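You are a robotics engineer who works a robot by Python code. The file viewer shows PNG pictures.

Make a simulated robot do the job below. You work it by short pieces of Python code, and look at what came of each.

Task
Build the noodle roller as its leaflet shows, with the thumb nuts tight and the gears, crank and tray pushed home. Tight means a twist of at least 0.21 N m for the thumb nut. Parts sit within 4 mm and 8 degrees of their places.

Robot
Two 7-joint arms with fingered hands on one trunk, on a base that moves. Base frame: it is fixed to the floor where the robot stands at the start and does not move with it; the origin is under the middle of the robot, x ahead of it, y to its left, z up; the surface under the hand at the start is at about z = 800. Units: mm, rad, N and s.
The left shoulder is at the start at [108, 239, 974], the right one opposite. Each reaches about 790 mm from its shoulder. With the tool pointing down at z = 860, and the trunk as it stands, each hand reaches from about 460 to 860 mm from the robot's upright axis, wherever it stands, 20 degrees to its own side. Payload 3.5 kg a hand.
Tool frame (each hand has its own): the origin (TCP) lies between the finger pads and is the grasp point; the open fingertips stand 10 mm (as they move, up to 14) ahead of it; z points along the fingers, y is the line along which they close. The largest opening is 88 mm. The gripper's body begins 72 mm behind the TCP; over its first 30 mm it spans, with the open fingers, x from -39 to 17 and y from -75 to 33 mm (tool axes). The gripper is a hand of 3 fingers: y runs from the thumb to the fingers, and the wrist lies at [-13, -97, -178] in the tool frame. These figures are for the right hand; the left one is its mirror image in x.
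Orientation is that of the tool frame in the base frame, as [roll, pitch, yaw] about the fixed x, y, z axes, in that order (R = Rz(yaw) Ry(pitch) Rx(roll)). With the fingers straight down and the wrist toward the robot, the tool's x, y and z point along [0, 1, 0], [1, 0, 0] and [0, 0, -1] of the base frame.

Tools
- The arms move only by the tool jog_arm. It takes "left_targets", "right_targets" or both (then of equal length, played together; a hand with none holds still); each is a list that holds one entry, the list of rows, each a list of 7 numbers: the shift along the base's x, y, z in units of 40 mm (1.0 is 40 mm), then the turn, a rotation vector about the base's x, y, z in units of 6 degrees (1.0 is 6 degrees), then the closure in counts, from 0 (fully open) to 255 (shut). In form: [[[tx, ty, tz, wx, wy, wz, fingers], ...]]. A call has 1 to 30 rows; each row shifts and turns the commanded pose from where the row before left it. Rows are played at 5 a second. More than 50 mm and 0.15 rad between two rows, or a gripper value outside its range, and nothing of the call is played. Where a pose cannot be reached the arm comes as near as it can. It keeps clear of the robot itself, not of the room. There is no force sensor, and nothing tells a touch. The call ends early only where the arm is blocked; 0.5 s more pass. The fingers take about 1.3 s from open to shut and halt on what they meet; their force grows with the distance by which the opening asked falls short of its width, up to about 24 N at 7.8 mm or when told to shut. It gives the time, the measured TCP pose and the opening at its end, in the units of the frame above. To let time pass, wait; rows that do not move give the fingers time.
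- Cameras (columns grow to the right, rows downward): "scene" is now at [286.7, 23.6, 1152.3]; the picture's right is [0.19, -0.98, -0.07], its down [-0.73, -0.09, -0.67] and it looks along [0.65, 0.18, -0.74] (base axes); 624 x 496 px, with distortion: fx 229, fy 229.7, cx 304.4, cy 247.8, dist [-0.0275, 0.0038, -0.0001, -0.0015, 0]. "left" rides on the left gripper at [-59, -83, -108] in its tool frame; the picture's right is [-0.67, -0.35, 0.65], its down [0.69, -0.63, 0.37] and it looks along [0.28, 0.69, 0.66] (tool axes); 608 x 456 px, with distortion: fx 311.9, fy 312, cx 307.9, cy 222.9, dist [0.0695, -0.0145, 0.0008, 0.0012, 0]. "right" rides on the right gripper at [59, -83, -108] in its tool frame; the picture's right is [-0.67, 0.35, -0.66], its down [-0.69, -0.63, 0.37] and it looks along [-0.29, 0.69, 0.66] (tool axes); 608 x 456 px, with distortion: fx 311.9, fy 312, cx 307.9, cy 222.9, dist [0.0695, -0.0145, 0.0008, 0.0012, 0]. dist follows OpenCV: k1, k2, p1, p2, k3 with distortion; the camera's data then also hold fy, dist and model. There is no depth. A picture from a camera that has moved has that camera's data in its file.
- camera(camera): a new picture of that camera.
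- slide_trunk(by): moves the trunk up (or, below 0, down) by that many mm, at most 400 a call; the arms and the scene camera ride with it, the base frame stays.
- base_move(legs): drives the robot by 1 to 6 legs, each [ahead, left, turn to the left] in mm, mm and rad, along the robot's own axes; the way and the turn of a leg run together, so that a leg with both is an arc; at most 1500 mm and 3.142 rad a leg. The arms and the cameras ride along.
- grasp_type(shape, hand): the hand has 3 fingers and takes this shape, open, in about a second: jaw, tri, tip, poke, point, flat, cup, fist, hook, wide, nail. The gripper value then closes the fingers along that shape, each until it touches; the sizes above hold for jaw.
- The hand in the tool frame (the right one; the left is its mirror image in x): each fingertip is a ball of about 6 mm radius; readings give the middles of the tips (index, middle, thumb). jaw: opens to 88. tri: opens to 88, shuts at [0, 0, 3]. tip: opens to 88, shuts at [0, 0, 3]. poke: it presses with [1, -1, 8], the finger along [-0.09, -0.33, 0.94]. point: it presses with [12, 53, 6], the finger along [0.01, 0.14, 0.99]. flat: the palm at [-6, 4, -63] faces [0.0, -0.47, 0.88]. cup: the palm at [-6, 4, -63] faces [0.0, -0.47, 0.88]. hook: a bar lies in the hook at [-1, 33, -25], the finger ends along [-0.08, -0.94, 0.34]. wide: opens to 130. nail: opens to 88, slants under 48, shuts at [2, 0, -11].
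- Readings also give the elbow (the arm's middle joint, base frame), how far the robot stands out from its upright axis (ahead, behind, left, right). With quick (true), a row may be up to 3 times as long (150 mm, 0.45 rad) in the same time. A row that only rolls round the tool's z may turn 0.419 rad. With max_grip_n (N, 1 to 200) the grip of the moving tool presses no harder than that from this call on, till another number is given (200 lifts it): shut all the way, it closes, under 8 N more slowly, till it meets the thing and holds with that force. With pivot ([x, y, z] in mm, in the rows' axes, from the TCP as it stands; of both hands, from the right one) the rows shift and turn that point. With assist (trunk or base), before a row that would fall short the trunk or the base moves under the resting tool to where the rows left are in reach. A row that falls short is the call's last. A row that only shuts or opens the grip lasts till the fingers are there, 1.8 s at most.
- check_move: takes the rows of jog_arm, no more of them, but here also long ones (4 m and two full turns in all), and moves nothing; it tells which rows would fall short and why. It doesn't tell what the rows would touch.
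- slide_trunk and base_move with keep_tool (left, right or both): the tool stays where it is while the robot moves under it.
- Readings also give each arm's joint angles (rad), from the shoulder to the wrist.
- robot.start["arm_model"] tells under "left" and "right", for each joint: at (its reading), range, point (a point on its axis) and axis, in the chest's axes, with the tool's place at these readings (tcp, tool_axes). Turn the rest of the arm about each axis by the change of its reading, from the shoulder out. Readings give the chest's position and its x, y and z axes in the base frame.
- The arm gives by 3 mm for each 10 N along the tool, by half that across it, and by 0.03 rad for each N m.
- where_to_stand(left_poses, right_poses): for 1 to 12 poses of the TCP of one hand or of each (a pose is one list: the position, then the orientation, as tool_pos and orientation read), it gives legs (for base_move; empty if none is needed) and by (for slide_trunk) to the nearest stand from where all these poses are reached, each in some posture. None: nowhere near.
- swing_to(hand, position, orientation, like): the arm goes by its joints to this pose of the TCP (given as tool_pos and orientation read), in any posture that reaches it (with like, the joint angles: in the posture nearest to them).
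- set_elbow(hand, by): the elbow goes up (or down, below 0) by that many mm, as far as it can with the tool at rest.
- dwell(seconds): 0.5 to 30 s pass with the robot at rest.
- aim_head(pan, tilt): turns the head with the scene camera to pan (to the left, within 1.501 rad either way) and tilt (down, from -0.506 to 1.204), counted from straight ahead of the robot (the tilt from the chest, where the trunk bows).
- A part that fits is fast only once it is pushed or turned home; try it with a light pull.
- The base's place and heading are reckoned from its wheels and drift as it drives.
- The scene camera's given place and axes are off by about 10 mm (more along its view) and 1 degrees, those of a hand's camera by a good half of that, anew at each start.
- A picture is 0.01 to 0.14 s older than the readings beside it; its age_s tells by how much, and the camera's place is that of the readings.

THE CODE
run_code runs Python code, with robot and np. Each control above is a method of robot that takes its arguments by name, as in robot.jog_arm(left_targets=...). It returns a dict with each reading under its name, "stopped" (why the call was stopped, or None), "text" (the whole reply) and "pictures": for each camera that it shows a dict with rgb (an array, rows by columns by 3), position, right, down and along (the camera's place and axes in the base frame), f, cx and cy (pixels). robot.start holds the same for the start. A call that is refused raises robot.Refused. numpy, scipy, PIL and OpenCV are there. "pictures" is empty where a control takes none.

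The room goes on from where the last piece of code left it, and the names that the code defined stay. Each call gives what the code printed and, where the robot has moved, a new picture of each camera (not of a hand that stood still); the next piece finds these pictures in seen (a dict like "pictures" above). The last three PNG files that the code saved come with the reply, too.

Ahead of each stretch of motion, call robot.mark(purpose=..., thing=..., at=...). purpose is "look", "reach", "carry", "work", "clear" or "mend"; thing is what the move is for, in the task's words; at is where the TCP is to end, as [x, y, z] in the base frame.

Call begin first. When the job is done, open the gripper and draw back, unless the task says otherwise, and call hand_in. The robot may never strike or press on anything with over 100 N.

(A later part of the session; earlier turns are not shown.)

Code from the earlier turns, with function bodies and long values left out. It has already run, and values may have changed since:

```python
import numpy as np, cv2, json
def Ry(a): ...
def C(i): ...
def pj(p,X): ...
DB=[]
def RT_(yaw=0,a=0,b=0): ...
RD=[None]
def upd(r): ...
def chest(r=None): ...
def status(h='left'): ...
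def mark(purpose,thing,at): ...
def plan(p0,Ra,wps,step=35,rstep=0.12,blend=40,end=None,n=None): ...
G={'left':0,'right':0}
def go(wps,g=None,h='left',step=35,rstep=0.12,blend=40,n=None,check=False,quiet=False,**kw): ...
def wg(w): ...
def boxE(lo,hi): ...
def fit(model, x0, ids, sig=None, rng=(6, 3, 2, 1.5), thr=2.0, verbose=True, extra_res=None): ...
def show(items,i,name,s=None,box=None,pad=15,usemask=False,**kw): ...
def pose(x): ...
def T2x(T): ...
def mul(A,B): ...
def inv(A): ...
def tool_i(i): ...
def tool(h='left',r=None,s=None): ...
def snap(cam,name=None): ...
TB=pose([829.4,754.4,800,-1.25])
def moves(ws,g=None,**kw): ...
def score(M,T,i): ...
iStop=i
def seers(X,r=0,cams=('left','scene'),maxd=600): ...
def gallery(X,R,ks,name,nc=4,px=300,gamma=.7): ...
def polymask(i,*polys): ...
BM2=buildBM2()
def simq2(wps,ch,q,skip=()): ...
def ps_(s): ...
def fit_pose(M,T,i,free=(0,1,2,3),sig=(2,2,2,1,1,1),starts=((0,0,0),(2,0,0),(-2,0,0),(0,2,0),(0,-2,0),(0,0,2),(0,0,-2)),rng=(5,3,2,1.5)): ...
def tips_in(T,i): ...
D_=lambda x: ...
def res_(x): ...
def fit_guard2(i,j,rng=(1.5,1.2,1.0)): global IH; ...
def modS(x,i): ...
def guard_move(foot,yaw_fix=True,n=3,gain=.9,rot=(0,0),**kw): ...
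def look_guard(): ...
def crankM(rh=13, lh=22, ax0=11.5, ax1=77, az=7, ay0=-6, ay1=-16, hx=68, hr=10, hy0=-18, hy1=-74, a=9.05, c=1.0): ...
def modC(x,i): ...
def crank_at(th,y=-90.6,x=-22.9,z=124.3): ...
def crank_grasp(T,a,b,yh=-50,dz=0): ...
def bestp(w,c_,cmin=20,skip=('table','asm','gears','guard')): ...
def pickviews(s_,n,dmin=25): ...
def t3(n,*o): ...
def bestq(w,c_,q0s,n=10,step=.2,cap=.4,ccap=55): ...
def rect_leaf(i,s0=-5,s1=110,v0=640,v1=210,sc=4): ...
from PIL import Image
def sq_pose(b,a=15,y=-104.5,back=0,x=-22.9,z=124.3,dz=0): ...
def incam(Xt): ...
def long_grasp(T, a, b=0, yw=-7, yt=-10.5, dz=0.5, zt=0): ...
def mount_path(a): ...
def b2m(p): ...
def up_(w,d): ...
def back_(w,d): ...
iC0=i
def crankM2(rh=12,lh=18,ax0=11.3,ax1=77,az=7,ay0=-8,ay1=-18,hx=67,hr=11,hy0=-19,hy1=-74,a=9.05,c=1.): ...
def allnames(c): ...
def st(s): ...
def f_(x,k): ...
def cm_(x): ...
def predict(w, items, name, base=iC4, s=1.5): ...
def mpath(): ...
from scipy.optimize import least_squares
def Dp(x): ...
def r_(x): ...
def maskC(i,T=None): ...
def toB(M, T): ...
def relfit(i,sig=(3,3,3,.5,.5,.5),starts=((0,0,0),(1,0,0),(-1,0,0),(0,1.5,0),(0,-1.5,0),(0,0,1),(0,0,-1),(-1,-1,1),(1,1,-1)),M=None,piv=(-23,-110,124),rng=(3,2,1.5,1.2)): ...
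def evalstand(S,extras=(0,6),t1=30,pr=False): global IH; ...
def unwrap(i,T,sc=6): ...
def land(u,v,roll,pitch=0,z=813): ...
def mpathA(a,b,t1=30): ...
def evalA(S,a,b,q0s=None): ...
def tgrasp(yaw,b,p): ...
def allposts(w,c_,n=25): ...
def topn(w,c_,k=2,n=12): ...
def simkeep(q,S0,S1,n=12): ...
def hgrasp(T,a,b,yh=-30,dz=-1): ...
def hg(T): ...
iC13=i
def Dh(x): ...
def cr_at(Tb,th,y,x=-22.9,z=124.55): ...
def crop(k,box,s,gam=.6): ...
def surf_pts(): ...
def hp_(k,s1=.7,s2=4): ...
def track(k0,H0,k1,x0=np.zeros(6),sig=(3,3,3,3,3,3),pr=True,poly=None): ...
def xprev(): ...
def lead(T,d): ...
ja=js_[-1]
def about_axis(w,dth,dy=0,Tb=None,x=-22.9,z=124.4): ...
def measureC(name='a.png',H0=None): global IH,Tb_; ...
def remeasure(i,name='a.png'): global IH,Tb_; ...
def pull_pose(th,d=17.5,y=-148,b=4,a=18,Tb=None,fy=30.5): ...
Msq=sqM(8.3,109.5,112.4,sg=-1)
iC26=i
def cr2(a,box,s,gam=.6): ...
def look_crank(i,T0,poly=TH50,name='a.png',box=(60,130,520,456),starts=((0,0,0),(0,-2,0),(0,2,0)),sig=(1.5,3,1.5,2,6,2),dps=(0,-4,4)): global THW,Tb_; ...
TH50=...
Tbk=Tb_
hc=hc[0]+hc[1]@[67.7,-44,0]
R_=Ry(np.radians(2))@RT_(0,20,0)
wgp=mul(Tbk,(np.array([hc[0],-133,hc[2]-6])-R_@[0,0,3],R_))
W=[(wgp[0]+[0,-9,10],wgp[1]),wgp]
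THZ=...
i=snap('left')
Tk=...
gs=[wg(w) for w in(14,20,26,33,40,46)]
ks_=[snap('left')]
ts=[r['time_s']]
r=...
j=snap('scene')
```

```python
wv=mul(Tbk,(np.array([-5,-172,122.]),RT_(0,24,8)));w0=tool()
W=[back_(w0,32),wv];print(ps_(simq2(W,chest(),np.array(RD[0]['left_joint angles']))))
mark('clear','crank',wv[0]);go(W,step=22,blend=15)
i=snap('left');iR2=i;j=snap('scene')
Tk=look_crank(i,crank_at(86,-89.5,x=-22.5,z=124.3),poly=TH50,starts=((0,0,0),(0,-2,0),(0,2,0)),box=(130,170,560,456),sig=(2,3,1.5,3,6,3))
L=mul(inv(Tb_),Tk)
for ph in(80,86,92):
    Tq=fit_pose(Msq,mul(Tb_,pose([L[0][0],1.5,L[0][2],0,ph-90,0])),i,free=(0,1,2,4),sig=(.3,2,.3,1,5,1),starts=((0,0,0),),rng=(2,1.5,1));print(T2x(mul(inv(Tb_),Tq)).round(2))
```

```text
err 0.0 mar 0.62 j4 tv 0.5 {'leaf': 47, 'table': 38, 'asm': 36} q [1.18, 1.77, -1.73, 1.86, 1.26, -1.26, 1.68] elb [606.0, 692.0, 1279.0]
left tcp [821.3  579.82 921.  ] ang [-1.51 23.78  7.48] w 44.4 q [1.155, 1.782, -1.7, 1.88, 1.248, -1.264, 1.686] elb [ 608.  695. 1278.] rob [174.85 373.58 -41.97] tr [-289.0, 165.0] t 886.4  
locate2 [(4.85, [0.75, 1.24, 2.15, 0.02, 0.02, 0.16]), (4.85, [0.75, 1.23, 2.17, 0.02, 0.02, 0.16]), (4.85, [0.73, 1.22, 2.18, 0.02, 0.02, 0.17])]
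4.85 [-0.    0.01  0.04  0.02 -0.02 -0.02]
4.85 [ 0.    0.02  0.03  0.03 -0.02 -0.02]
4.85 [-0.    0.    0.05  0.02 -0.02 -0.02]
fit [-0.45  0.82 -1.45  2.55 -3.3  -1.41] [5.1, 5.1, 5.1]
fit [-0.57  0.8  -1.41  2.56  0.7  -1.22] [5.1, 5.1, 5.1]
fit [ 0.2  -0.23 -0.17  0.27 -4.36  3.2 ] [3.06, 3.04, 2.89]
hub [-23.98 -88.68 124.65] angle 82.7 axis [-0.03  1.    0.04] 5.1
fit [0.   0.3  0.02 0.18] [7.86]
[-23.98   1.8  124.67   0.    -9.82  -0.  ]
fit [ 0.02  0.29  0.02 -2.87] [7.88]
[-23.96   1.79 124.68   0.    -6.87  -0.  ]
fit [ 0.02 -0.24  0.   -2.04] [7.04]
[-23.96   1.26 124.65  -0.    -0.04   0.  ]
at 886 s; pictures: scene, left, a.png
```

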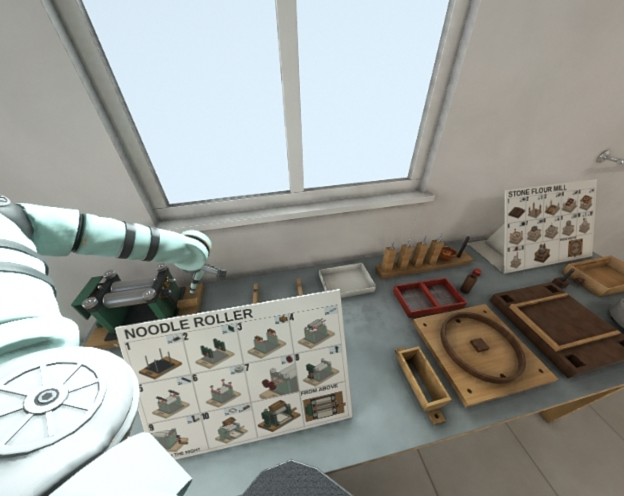

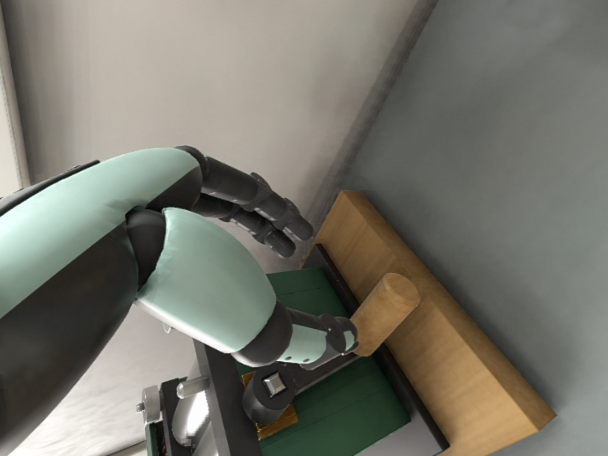

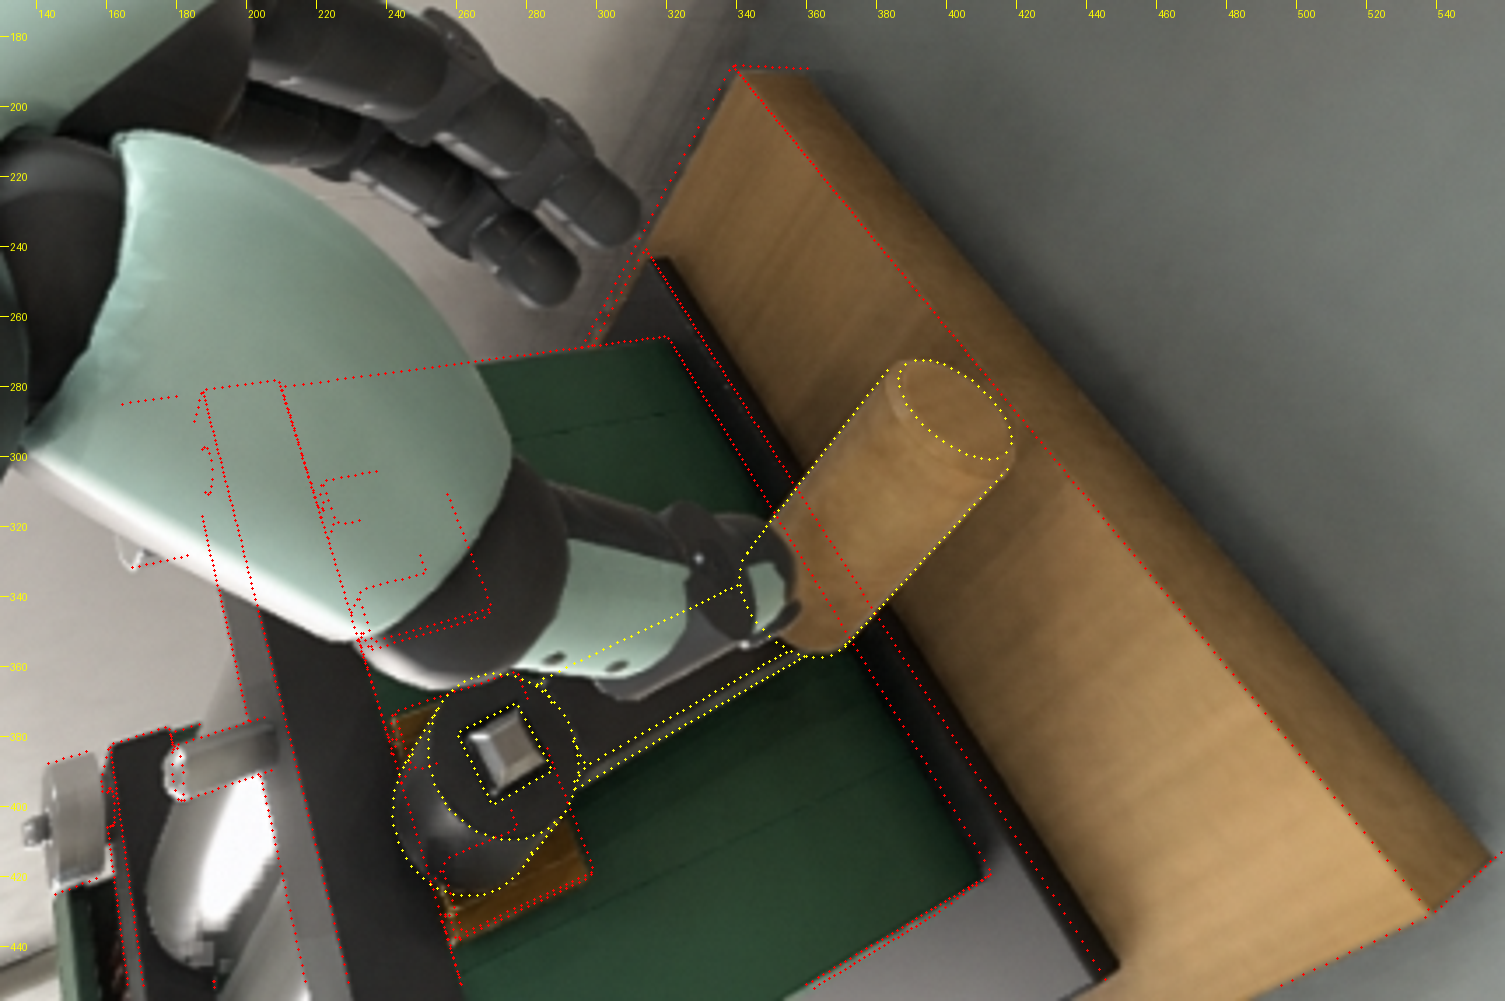

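```python
Tbk=Tb_;Lk=mul(inv(Tbk),Tk);hc=Lk[0]+Lk[1]@[67.7,-52,0];print(hc.round(1))
def nud(dx,dz=0,dy=0):
    R=Ry(np.radians(4))@RT_(0,20,0);return mul(Tbk,(hc+[18+dx,dy,1+dz]-R@[2,28.6,3],R))
W=[nud(7,26,-10),nud(6,2),nud(2.5)];print(ps_(simq2(W,chest(),np.array(RD[0]['left_joint angles']))))
mark('work','crank',nud(-4.3)[0])
p0_,R0_=tool();ws=plan(p0_,R0_,W,step=20,rstep=.1)+[nud(0),nud(-2.2),nud(-4.3)]
moves(ws);status();i=snap('left');iR3=i
Tk2=look_crank(i,mul(TB,mul(Lk,pose([0,0,0,0,3,0]))),poly=TH50,starts=((0,0,0),(0,-1,0)),sig=(1,1,1,2,6,2),dps=(0,-2,2))
```

```text
[ -14.  -137.6   55.4]
err 0.1 mar 0.62 j4 tv 0.4 {'leaf': 53, 'table': 45, 'asm': 38} q [0.99, 1.76, -1.78, 1.86, 0.88, -0.98, 1.86] elb [603.0, 701.0, 1265.0]
left tcp [798.22 611.87 862.5 ] ang [-2.25 20.23  4.33] w 44.4 q [1.038, 1.772, -1.834, 1.906, 0.883, -1.025, 1.906] elb [ 603.  705. 1266.] rob [174.85 373.58 -41.97] tr [-289.0, 165.0] t 888.3  
locate2 [(4.79, [-0.81, 2.14, 2.15, 0.05, 0.12, 0.07]), (4.55, [-0.05, 1.0, 1.46, -0.05, 0.05, -0.09]), (4.52, [0.42, 0.58, 0.66, 0.0, 0.08, -0.03])]
4.81 [0.03 0.   0.   0.05 0.   0.01]
4.79 [-0.02 -0.01  0.05  0.03 -0.04 -0.01]
4.21 [-0.24 -0.8   0.21 -0.04 -0.21  0.61]
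fit [ 0.43  0.39  0.74 -1.51 -0.86  1.96] [4.49, 4.48]
fit [ 0.43  0.34  0.68 -1.47  1.1   1.9 ] [4.48, 4.46]
fit [ 0.41  0.37  0.75 -1.5  -2.87  2.01] [4.49, 4.48]
hub [-23.23 -88.27 124.29] angle 84.8 axis [0.01 1.   0.02] 4.49
at 888 s; pictures: scene, left, a.png
```

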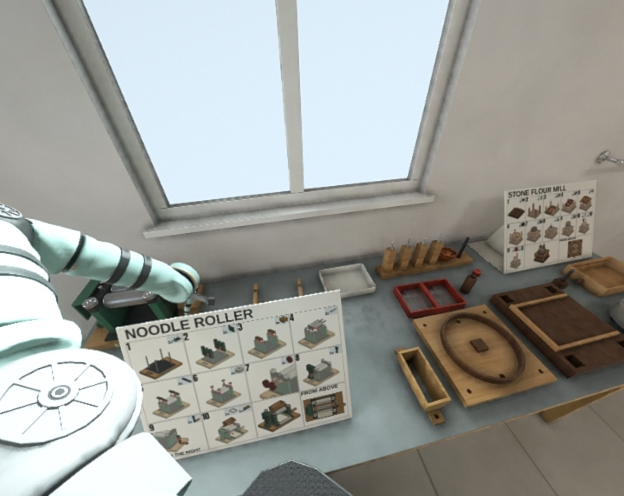

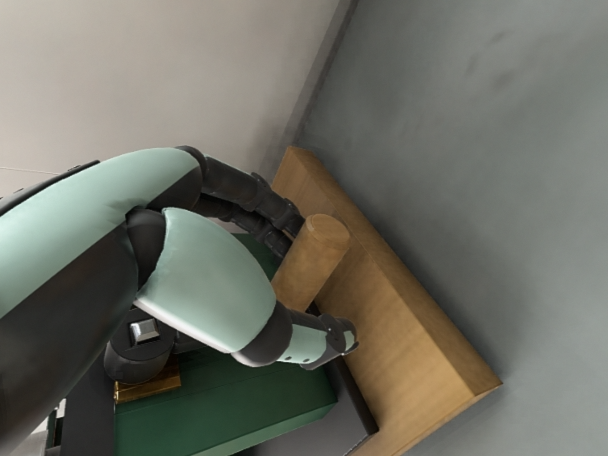

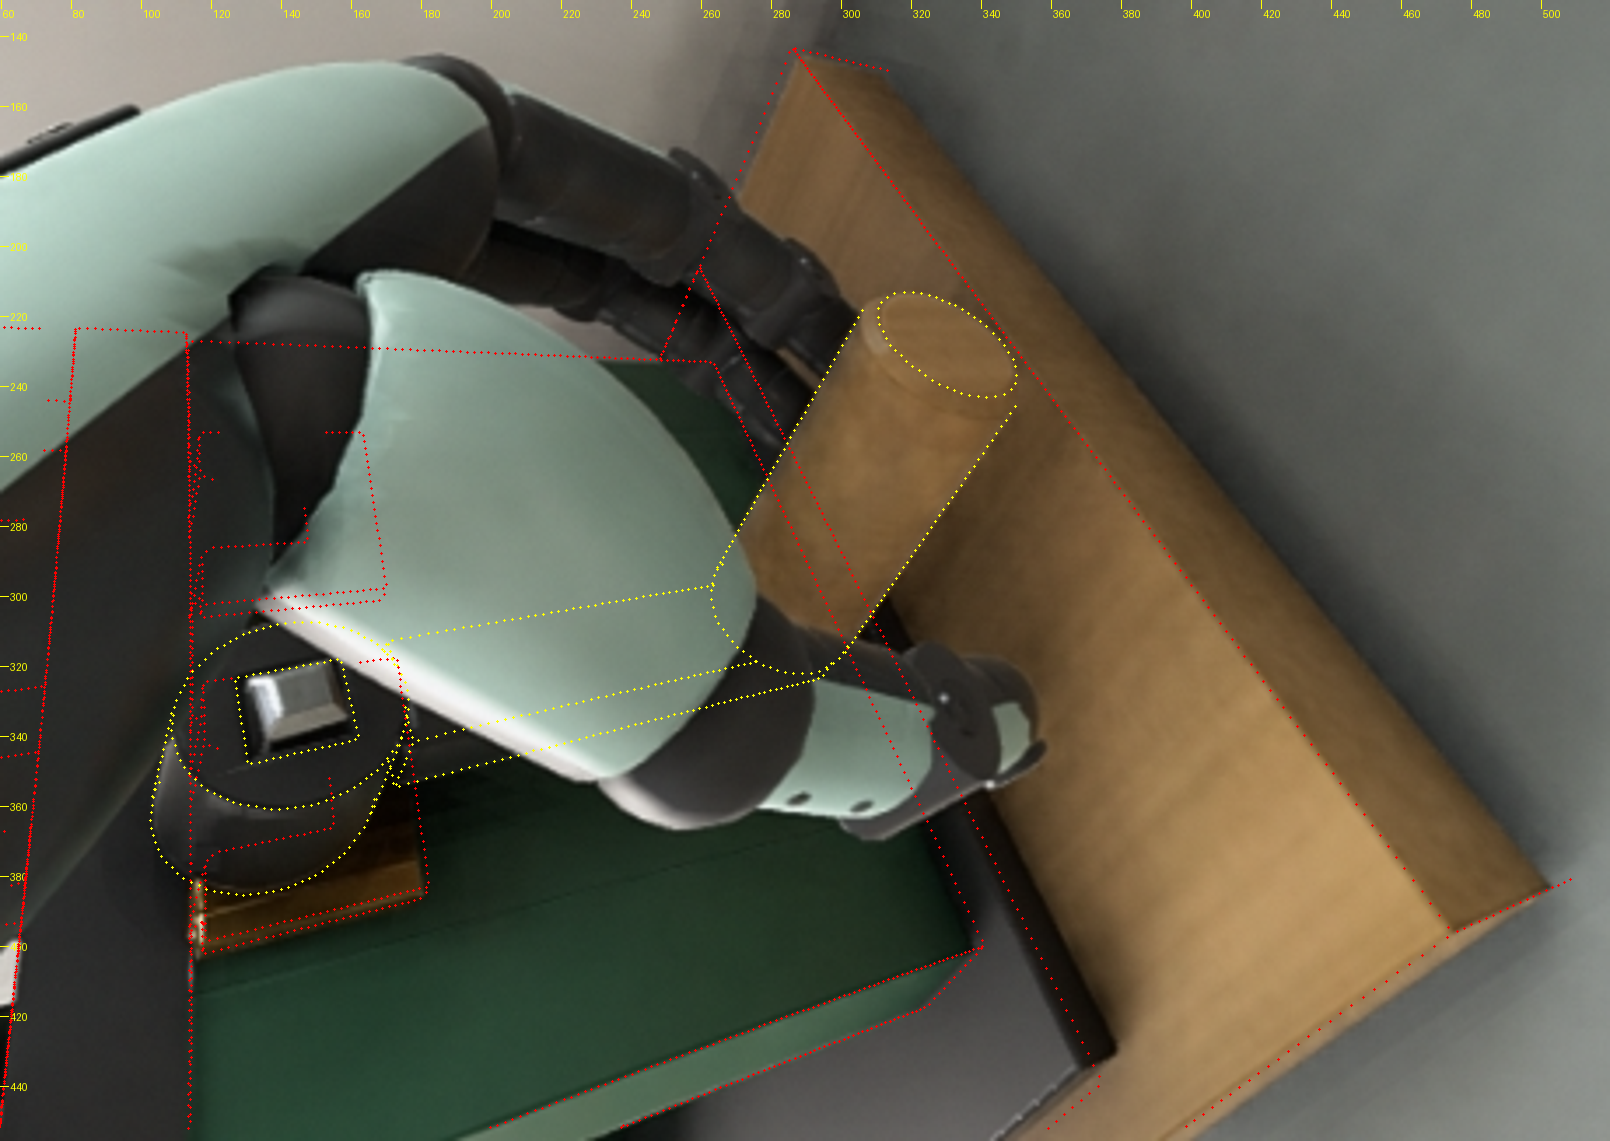

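```python
Xt=np.array([830,99,815.]);sv=seers(Xt,cams=('left','scene'),maxd=900);print([(round(float(s[0]),2),s[1],DB[s[1]]['cam']) for s in sv[:30]])
gallery(Xt,125,[378,iC0,107,109,164,377],'a.png',nc=3,px=620,gamma=.9)
```

```text
[(0.9, 107, 'left'), (0.9, 108, 'left'), (0.91, 106, 'left'), (1.0, 380, 'left'), (1.0, 381, 'left'), (1.02, 382, 'left'), (1.02, 383, 'left'), (1.07, 379, 'left'), (1.31, 109, 'left'), (1.47, 164, 'left'), (1.57, 378, 'left'), (1.75, 171, 'left'), (1.75, 172, 'left'), (1.81, 170, 'left'), (2.01, 51, 'left'), (2.06, 1, 'left'), (2.21, 42, 'left'), (2.24, 114, 'left'), (2.25, 73, 'left'), (2.25, 74, 'left'), (2.25, 115, 'left'), (2.25, 212, 'left'), (2.26, 70, 'left'), (2.26, 72, 'left'), (2.26, 113, 'left'), (2.26, 213, 'left'), (2.26, 214, 'left'), (2.26, 215, 'left'), (2.26, 216, 'left'), (2.26, 217, 'left')]
at 888 s; pictures: a.png
```

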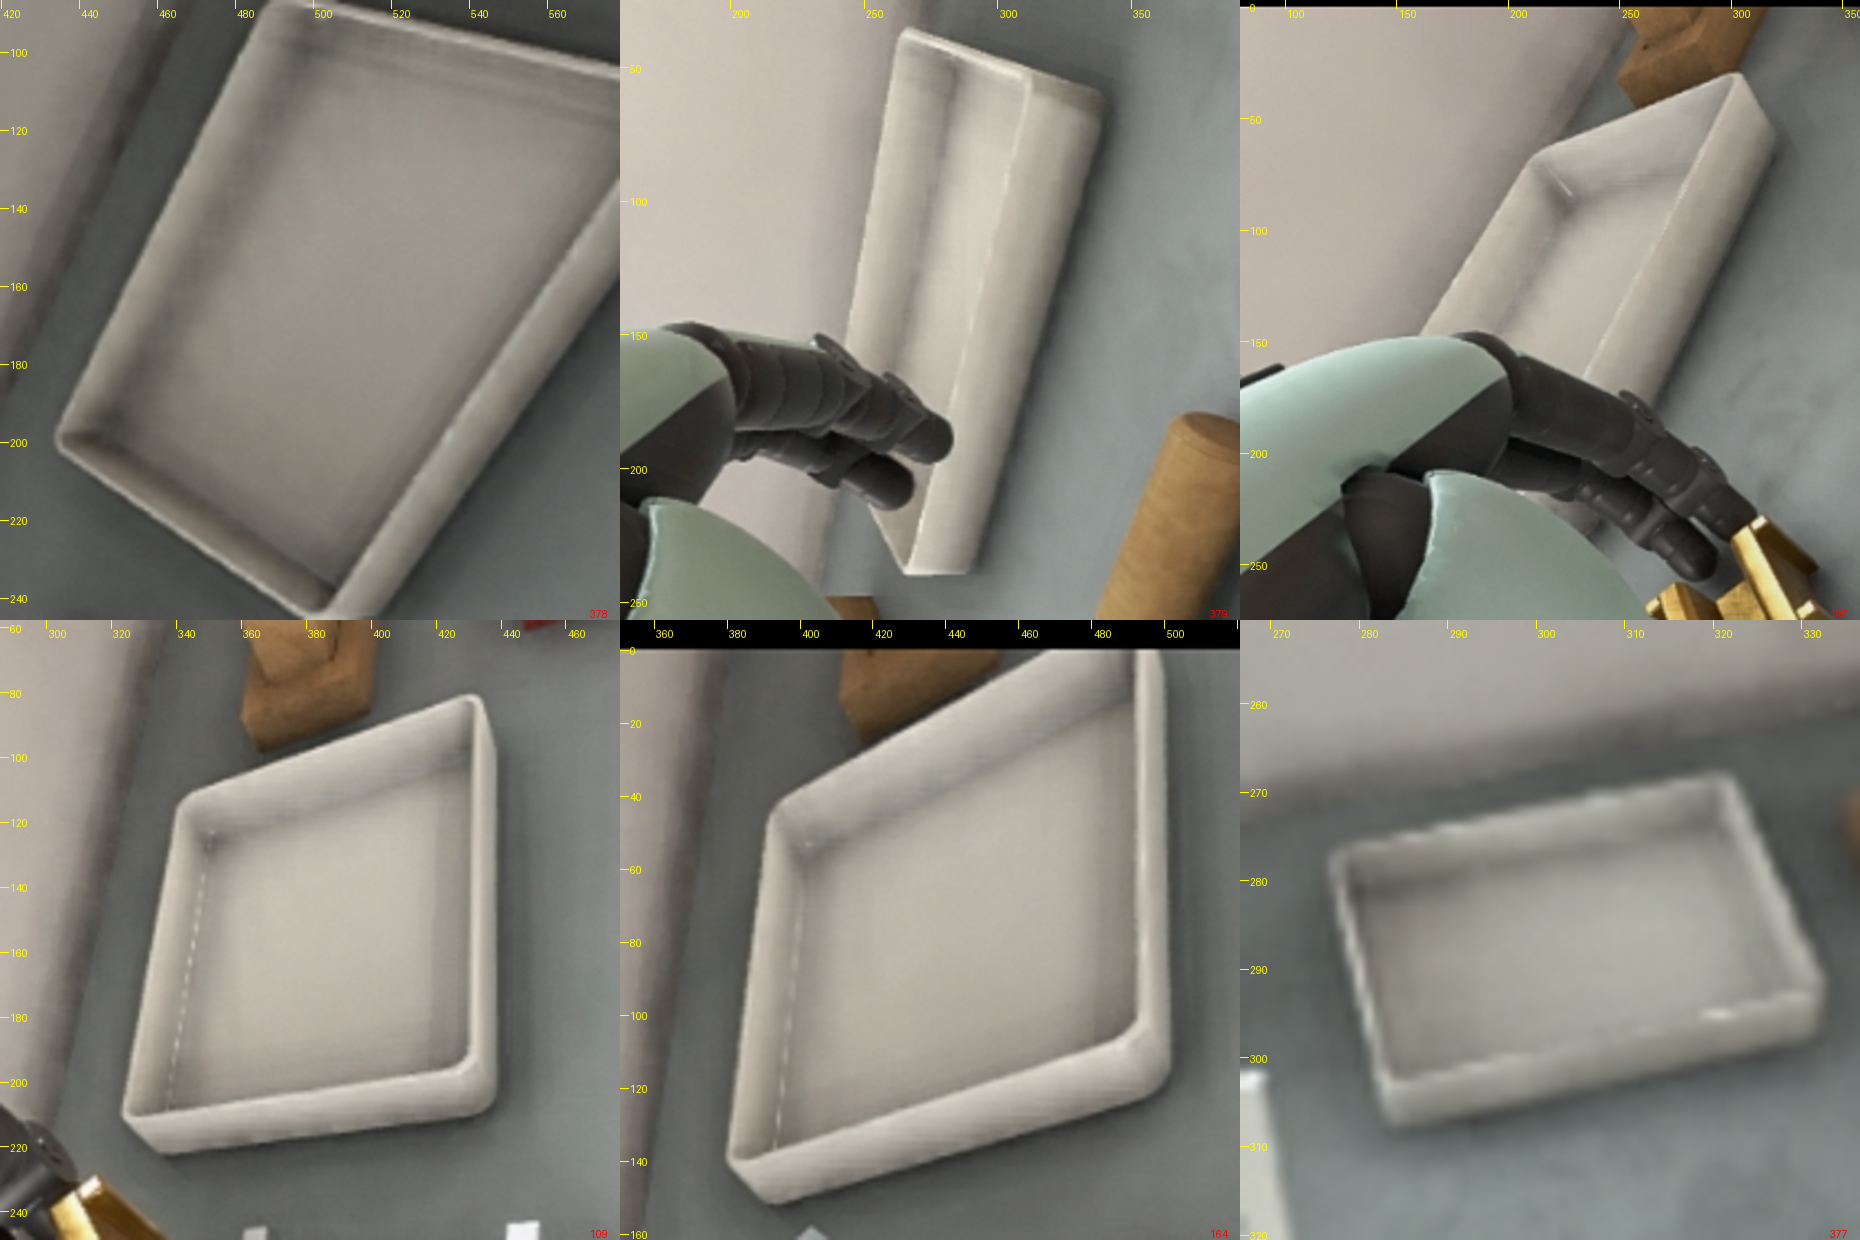

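```python
def rrect(a,b,r,z,n=3):
    P=[]
    for (sx,sy,t0) in((1,1,0),(-1,1,90),(-1,-1,180),(1,-1,270)):
        for t in np.radians(np.linspace(t0,t0+90,n+1)): P.append([sx*(a-r)+r*np.cos(t),sy*(b-r)+r*np.sin(t),z])
    return [np.array([P[k],P[(k+1)%len(P)]]) for k in range(len(P))]
def trayM(a=83,b=62,h=30,t=3,r=7,inner=True):
    # origin: middle of the underside; x along the long side
    E=rrect(a,b,r,h-.5)+rrect(a,b,r,0.5)+(rrect(a-t,b-t,r-t,h-.5) if inner else [])
    e=.3;box=[([-a+r,-b+e,e],[a-r,-b+t-e,h-1]),([-a+r,b-t+e,e],[a-r,b-e,h-1]),([-a+e,-b+r,e],[-a+t-e,b-r,h-1]),([a-t+e,-b+r,e],[a-e,b-r,h-1]),([-a+2.5,-b+2.5,e],[a-2.5,b-2.5,t])]
    cyl=[([sx*(a-r),sy*(b-r),1],[sx*(a-r),sy*(b-r),h-1],r) for sx in(-1,1) for sy in(-1,1)]
    return dict(E=E,box=box,cyl=[])
kt=[378,379,107,109,164,377]
for k in(378,377): DB[k]['mask']=np.zeros(DB[k]['rgb'].shape[:2],np.uint8)
polymask(379,[(0,140),(250,145),(290,180),(280,225),(240,245),(0,456)])
def ft(x,k):
    n=kt.index(k);return trayM(x[0],x[1],x[2],3,7,inner=False),pose([x[3]+x[6+3*n],x[4]+x[7+3*n],800+x[8+3*n],x[5]])
x0=np.r_[83,62,30,830,99,-90,np.zeros(18)]
x=fit(ft,x0,kt,rng=(8,5,3,2,1.5),verbose=False,extra_res=lambda x:x[6:]/1.2);print(x[:6].round(2),x[6:].round(1),[round(score(*ft(x,k),k),2) for k in kt])
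ims=[]
for k in kt:
    show([ft(x,k)],k,'t.png',s=3 if k!=377 else 8,pad=8);a=np.array(Image.open('t.png'))[...,:3];c_=np.zeros((660,640,3),np.uint8);c_[:min(660,a.shape[0]),:min(640,a.shape[1])]=a[:660,:640];ims.append(c_)
Image.fromarray(np.vstack([np.hstack(ims[:3]),np.hstack(ims[3:])])).save('t.png');xt=x
```

```text
[ 84.49  61.74  27.31 832.33  95.55 -90.05] [-1.2  0.4  0.9  0.9 -0.3  0.2  0.6  0.6 -0.5  0.2 -0.3  0.6 -0.9 -1.1 -0.9  0.5  0.6  0.5] [7.79, 6.23, 6.72, 8.44, 8.43, 6.52]
at 888 s; pictures: t.png
```

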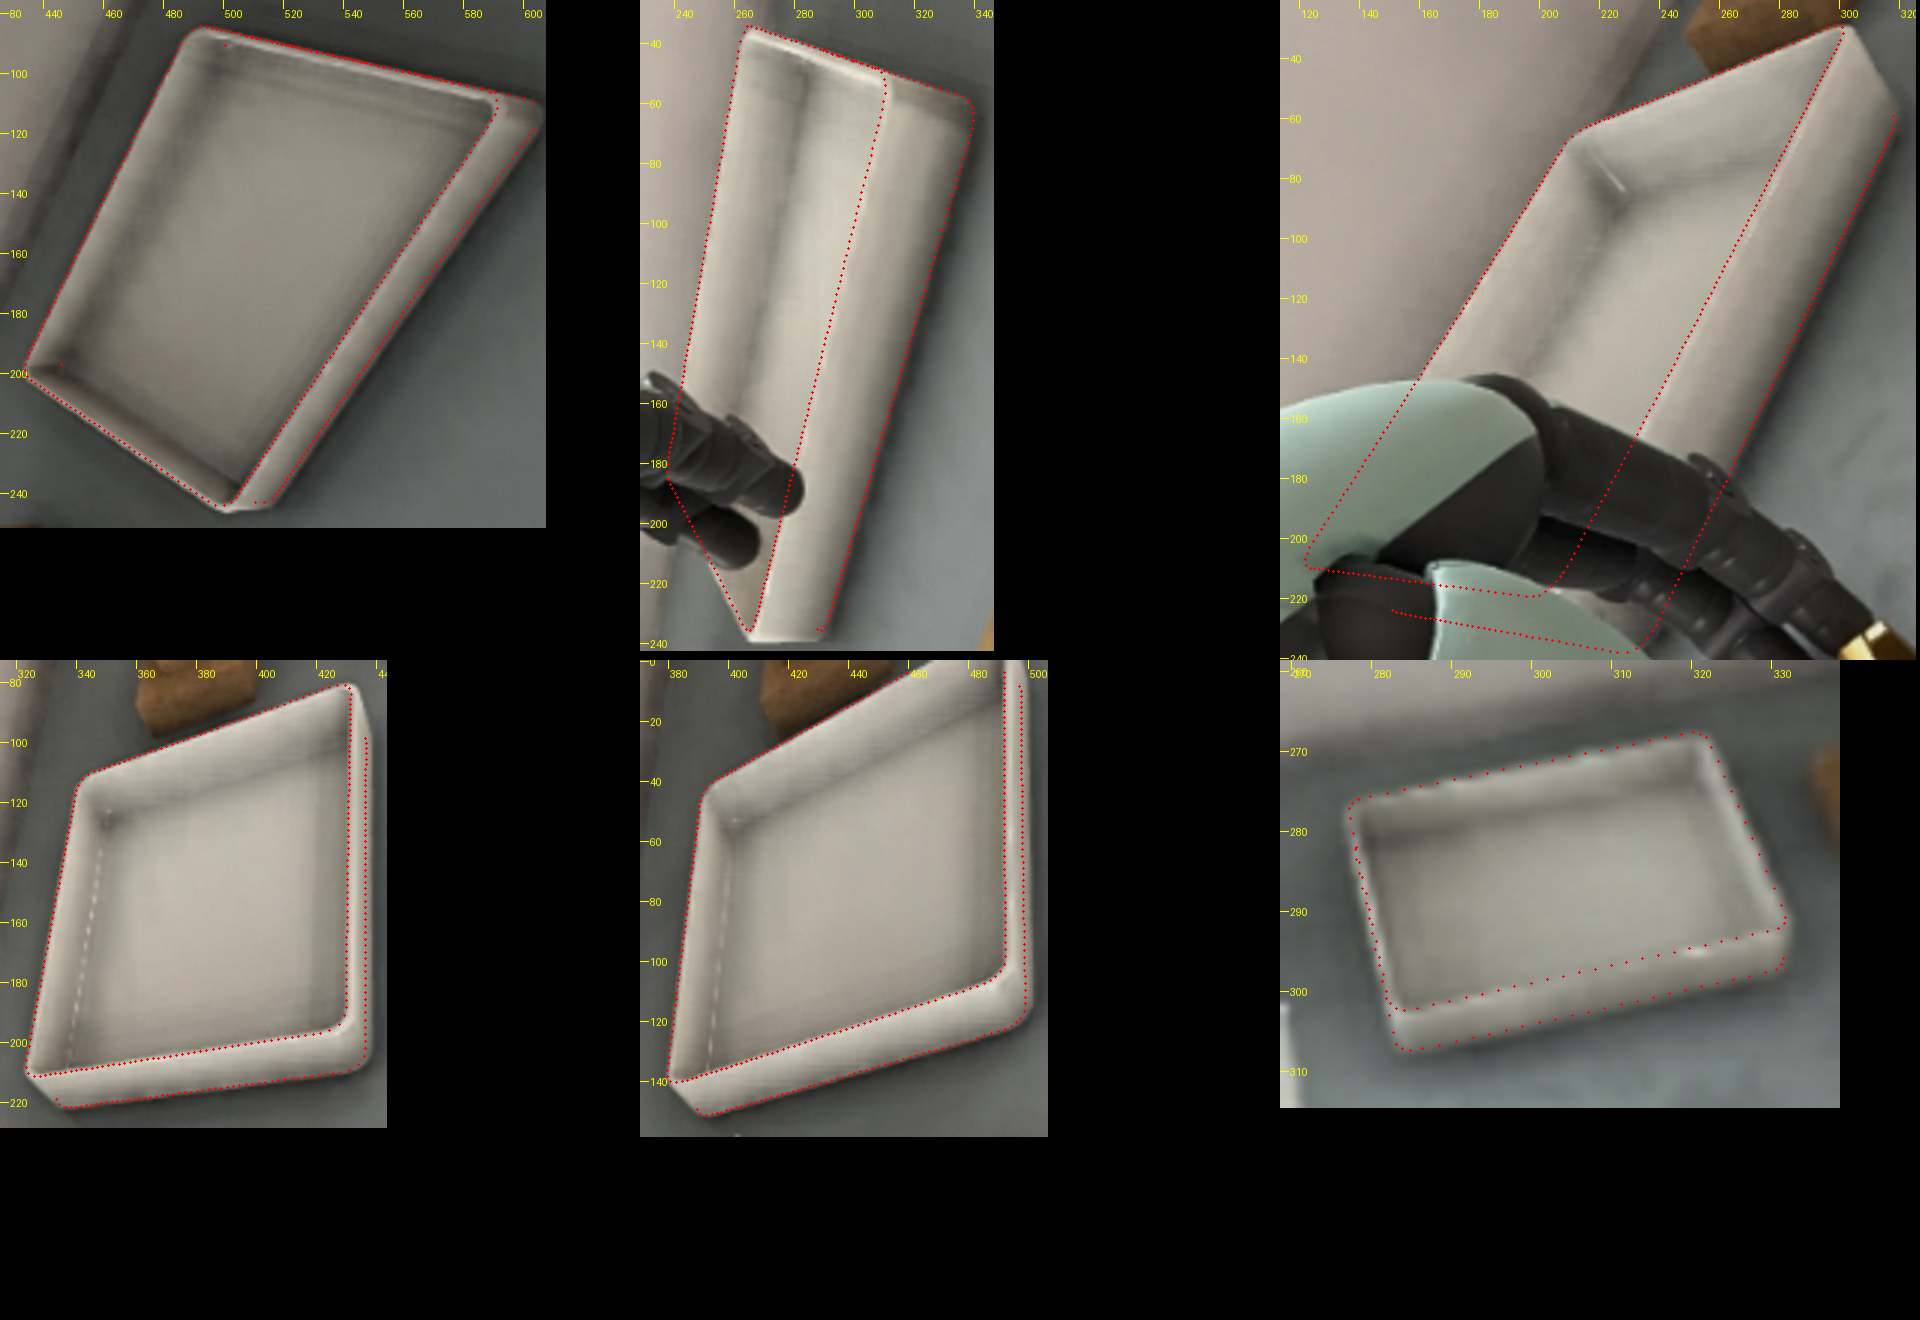

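```python
def trayV(T,k,a,b,h,t=3,r=6):
    M=trayM(a,b,h,t,r,inner=False);c=T[1].T@(C(k)['position']-T[0]);E=rrect(a,b,r,.5)
    for eo,ei in zip(rrect(a,b,r,h-.4),rrect(a-t,b-t,max(r-t,1),h-.4)):
        d=eo[1]-eo[0];n=np.array([d[1],-d[0],0]);E.append(ei if n@(c-eo.mean(0))>0 else eo)
    M['E']=E;return M
def ft(x,k):
    n=kt.index(k);T=pose([x[3]+x[6+3*n],x[4]+x[7+3*n],800+x[8+3*n],x[5]]);return trayV(T,k,x[0],x[1],x[2],x[24],x[25]),T
x0=np.r_[85.5,62.5,28.5,831,97,-90,np.zeros(18),3,6]
x=fit(ft,x0,kt,rng=(4,3,2,1.5),verbose=False,extra_res=lambda x:np.r_[x[6:24]/1.2,(x[24:]-[3,6])/[.7,1.5]]);print(x[:6].round(2),x[6:].round(1),[round(score(*ft(x,k),k),2) for k in kt])
ims=[]
for k in kt:
    show([ft(x,k)],k,'t.png',s=3 if k!=377 else 8,pad=8);a=np.array(Image.open('t.png'))[...,:3];c_=np.zeros((660,640,3),np.uint8);c_[:min(660,a.shape[0]),:min(640,a.shape[1])]=a[:660,:640];ims.append(c_)
Image.fromarray(np.vstack([np.hstack(ims[:3]),np.hstack(ims[3:])[:520]])).save('t.png');xt=x
print(iStop)
Xs=mul(TB,(np.array([78,0,36.]),np.eye(3)))[0];sv=seers(Xs,cams=('left',),maxd=600);print([(round(float(s[0]),2),s[1]) for s in sv[:40]])
```

```text
[ 85.56  63.25  25.37 831.97  95.86 -90.06] [-0.5  1.1  0.4  0.2  0.6  1.7  0.6  0.5  0.9 -0.2 -1.   1.2 -1.3 -1.6 -0.2  1.1  0.4  0.8  2.5  8. ] [8.5, 5.81, 6.79, 9.32, 9.24, 6.62]
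142
[(0.74, 308), (0.75, 296), (0.77, 131), (0.78, 295), (0.8, 294), (0.82, 228), (0.82, 236), (0.83, 293), (0.83, 309), (0.84, 146), (0.84, 147), (0.84, 243), (0.85, 145), (0.85, 242), (0.86, 124), (0.86, 125), (0.86, 126), (0.86, 144), (0.86, 227), (0.86, 235), (0.87, 316), (0.88, 241), (0.88, 263), (0.88, 310), (0.88, 311), (0.89, 143), (0.9, 226), (0.9, 234), (0.9, 346), (0.9, 347), (0.91, 239), (0.91, 240), (0.92, 142), (0.92, 225), (0.92, 233), (0.92, 298), (0.92, 299), (0.92, 300), (0.92, 301), (0.92, 302)]
at 888 s; pictures: t.png
```

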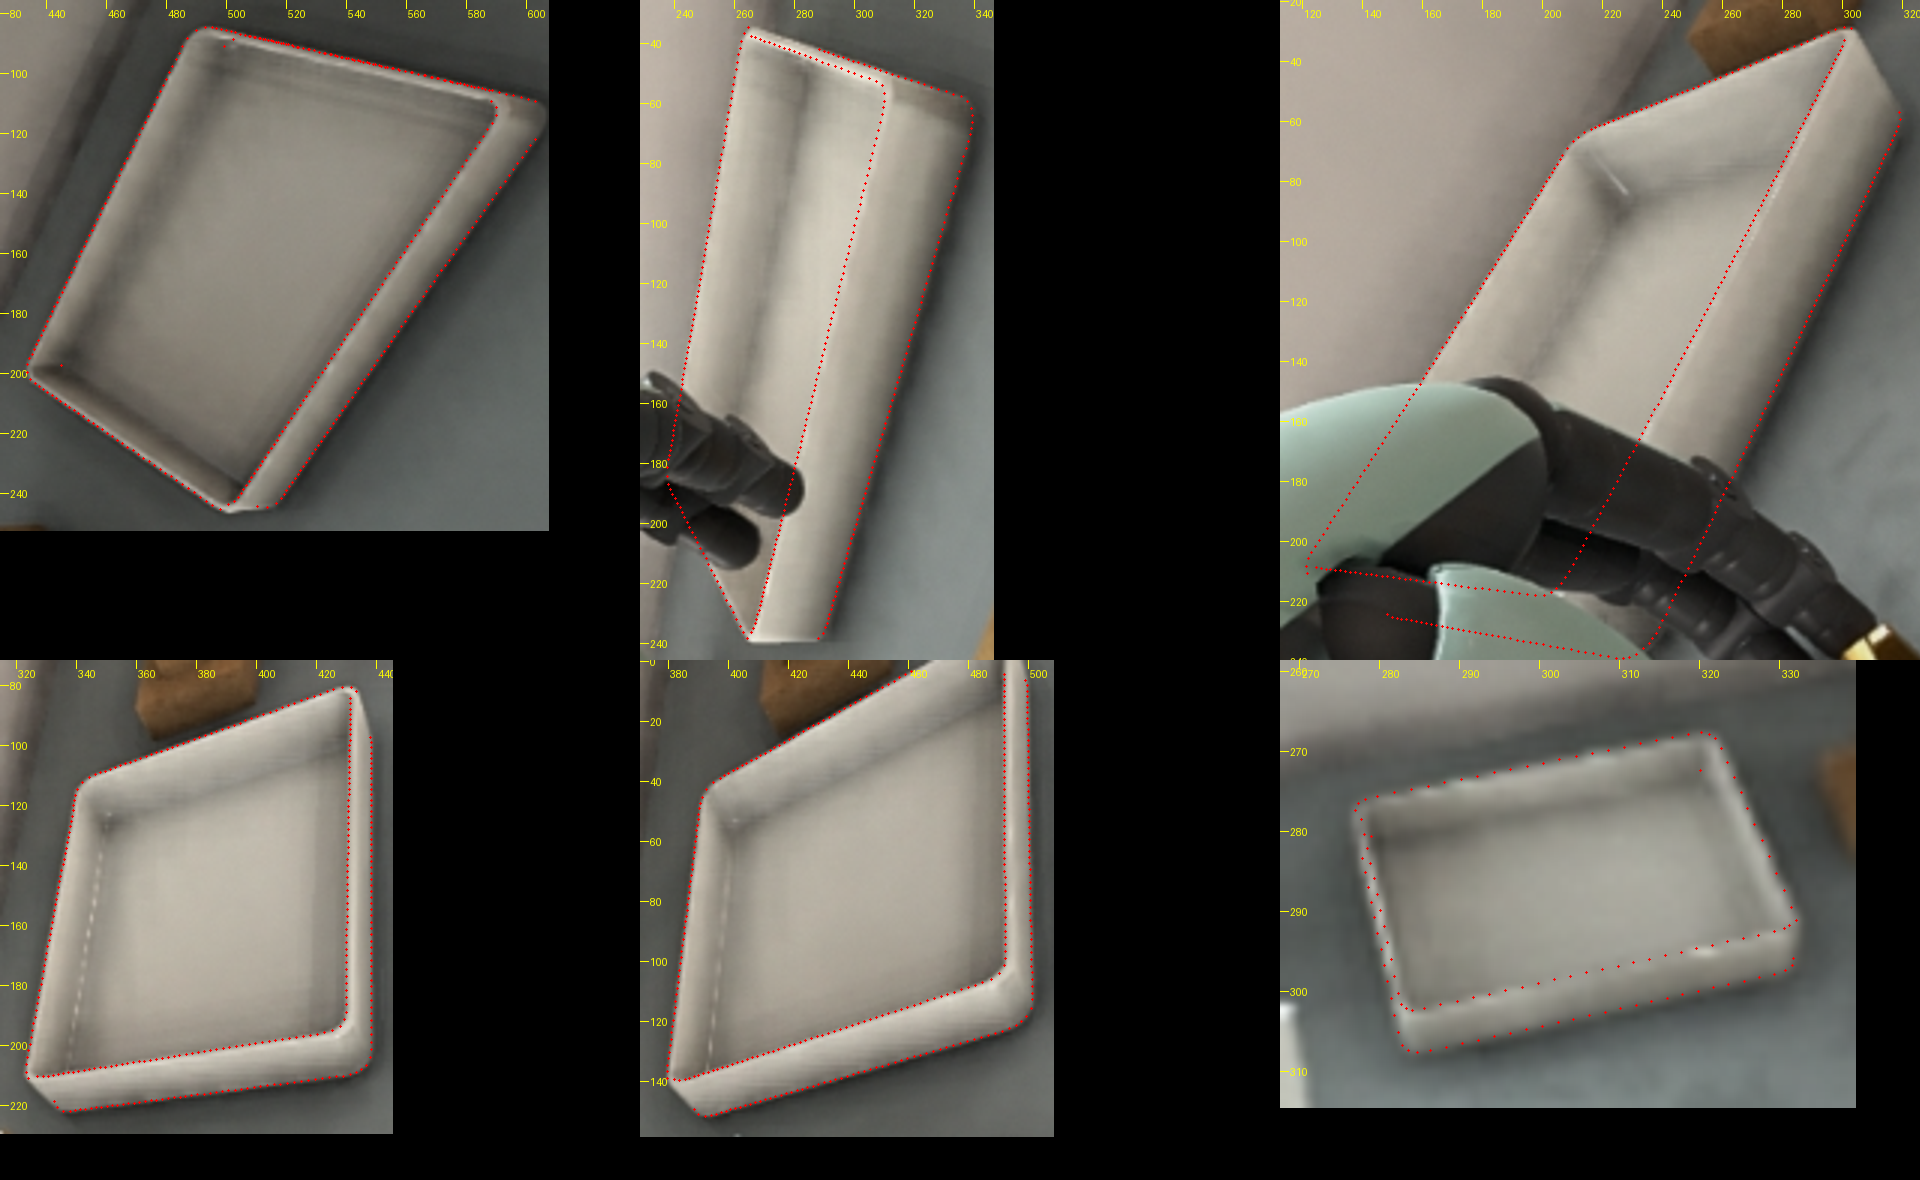

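```python
TT0=pose([832,95.9,800,-90.06]);TRD=(85.6,63.2,26)
print([(np.round(lo,1).tolist(),np.round(hi,1).tolist()) for lo,hi in BM2['box'][:12]])
def stopM(x0=76,x1=82,yb=45,z1=42): return dict(E=list(boxE([x0,-yb,31.8],[x1,yb,z1])),box=[([x0+.1,-yb+.1,31.8],[x1-.1,yb-.1,z1-.1])],cyl=[])
ims=[]
for k in(142,293,131,124,146,308):
    U=pj(C(k),Xs[None])[0];bx=(int(U[0]-100),int(U[1]-100),int(U[0]+100),int(U[1]+100));bx=(max(bx[0],0),max(bx[1],0),min(bx[2],608),min(bx[3],456))
    a=crop(k,bx,3,.45).copy()
    for e in stopM()['E']:
        for u in pj(C(k),TB[0]+np.linspace(e[0],e[1],14)@TB[1].T): cv2.circle(a,(int((u[0]-bx[0]+.5)*3),int((u[1]-bx[1]+.5)*3)),1,(255,0,0),-1)
    c_=np.zeros((600,600,3),np.uint8);c_[:a.shape[0],:a.shape[1]]=a;cv2.putText(c_,str(k)+str(bx[:2]),(5,20),0,.6,(255,255,0),1);ims.append(c_)
Image.fromarray(np.vstack([np.hstack(ims[:3]),np.hstack(ims[3:])])).save('t.png')
```

```text
[([-94.6, -150.0, 0.0], [95.0, 150.4, 26.6]), ([-86.5, -95.3, 26.6], [86.6, 95.3, 31.8]), ([-64.6, -84.8, 31.8], [64.6, -65.2, 108.0]), ([-64.6, -84.8, 31.8], [-35.4, -65.2, 131.8]), ([-9.0, -84.8, 31.8], [9.0, -65.2, 131.8]), ([35.4, -84.8, 31.8], [64.6, -65.2, 131.8]), ([-64.6, 65.2, 31.8], [64.6, 84.8, 108.0]), ([-64.6, 65.2, 31.8], [-35.4, 84.8, 131.8]), ([-9.0, 65.2, 31.8], [9.0, 84.8, 131.8]), ([35.4, 65.2, 31.8], [64.6, 84.8, 131.8]), ([9.9, -88.5, 108.0], [34.9, -61.5, 117.7]), ([9.9, -88.5, 108.0], [15.8, -61.5, 130.0])]
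at 888 s; pictures: t.png
```

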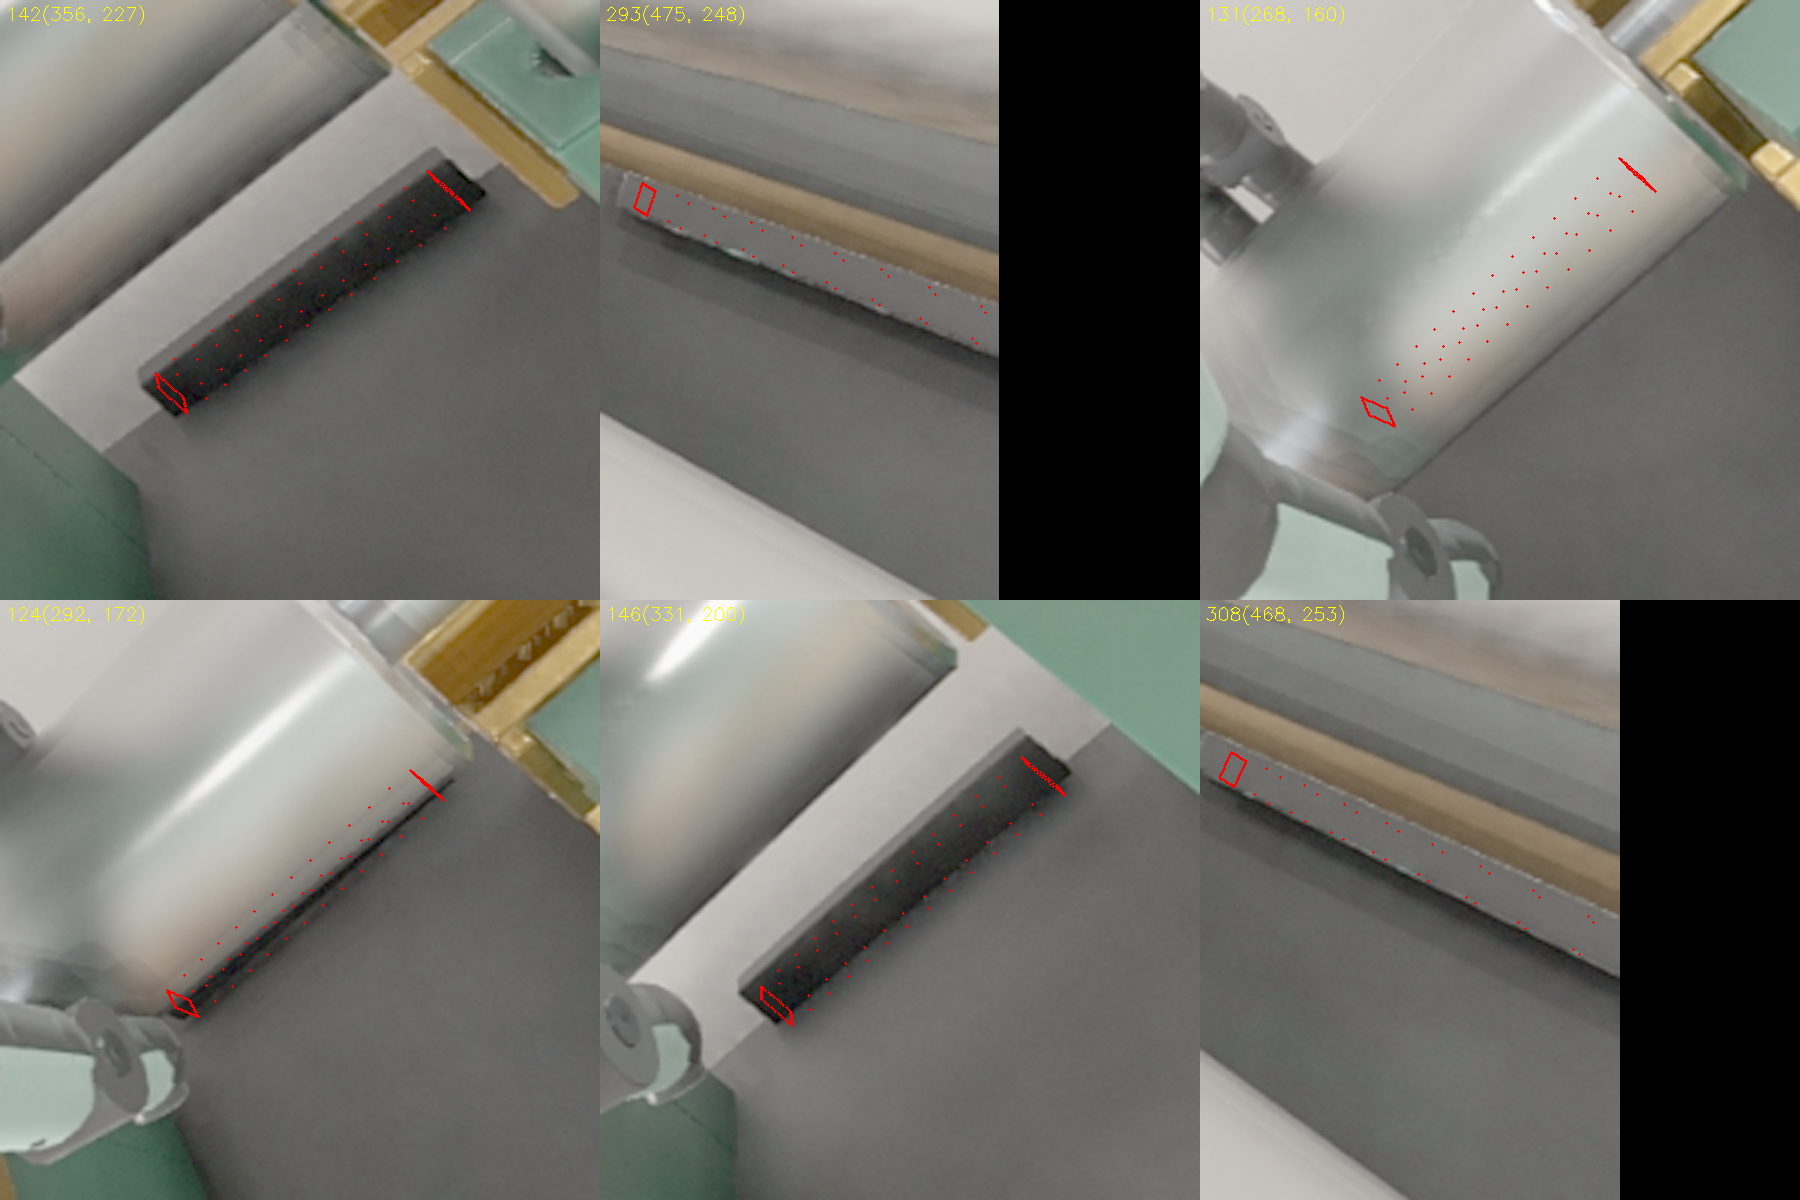

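```python
ks_=[142,146,293,308]
x=fit(lambda x,k:(stopM(*x),TB),np.array([77.5,85,50,44.]),ks_,rng=(4,3,2,1.5),verbose=False);print(x.round(1),[round(score(stopM(*x),TB,k),2) for k in ks_]);XSTOP=x
# finger outline in the closed jaw, from an earlier closed-hand picture
kc=[k for k in range(len(DB)) if DB[k]['cam']=='left' and DB[k].get('rd') and DB[k]['rd']['left_width']<9];print(kc,[DB[k]['rd']['left_width'] for k in kc])
kcs=[k for k in range(len(DB)) if DB[k]['cam']=='scene' and DB[k].get('rd') and DB[k]['rd']['left_width']<15];print(kcs)
```

```text
[75.3 84.1 50.4 44.7] [3.86, 3.63, 3.62, 5.22]
[415, 416] [8.9, 8.9]
[18, 20, 22, 24, 26, 28, 30, 33, 35, 37, 39, 41, 53, 55, 57, 59, 61, 63, 417]
at 888 s; pictures: none, as the robot has not moved
```

```python
def tool_on_x(k,uv,xp):
    t,R=tool_i(k);p=C(k)
    def r_(yz): return pj(p,(t+R@np.array([xp,yz[0],yz[1]]))[None])[0]-uv
    return least_squares(r_,[10,-10.]).x.round(1)
ws=sorted([(DB[k]['rd']['left_width'],k) for k in range(len(DB)) if DB[k]['cam']=='left' and DB[k].get('rd') and DB[k]['rd'].get('left_shape')=='jaw'])[:30];print(ws)
ks_=[k for w,k in ws if k<370][:3]+[iC13]
Image.fromarray(np.hstack([crop(k,(190,150,360,370),2.8,.5) for k in ks_])).save('a.png')
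for k in ks_: print(k,DB[k]['rd']['left_fingertips'])
print('index PIP,DIP',tool_on_x(iC13,[268,190],-13),tool_on_x(iC13,[302,220],-12),'thumb IP',tool_on_x(iC13,[327,308],-8))
```

```text
[(8.9, 415), (8.9, 416), (10.1, 29), (10.1, 31), (10.1, 32), (10.2, 34), (10.6, 17), (10.6, 27), (10.6, 42), (10.7, 19), (10.7, 21), (10.7, 23), (10.7, 36), (10.7, 38), (10.7, 40), (11.0, 25), (12.9, 56), (13.2, 58), (13.3, 52), (13.3, 54), (13.3, 64), (13.6, 51), (13.6, 60), (13.6, 62), (14.9, 155), (14.9, 156), (14.9, 157), (15.2, 152), (15.2, 153), (15.4, 164)]
29 [[-5.5, 11.6, 4.1], [9.8, 12.9, 4.4], [5.2, -14.0, 2.0]]
31 [[-6.9, 10.9, 4.4], [8.3, 13.0, 4.1], [2.9, -15.7, 2.3]]
32 [[-6.9, 10.9, 4.4], [8.3, 13.0, 4.1], [2.9, -15.7, 2.3]]
394 [[-5.9, 14.2, 3.6], [8.9, 14.5, 3.4], [0.2, -16.1, 2.0]]
index PIP,DIP [ 34.7 -24.9] [25.2 -4.4] thumb IP [-26.4 -12.7]
at 888 s; pictures: a.png
```

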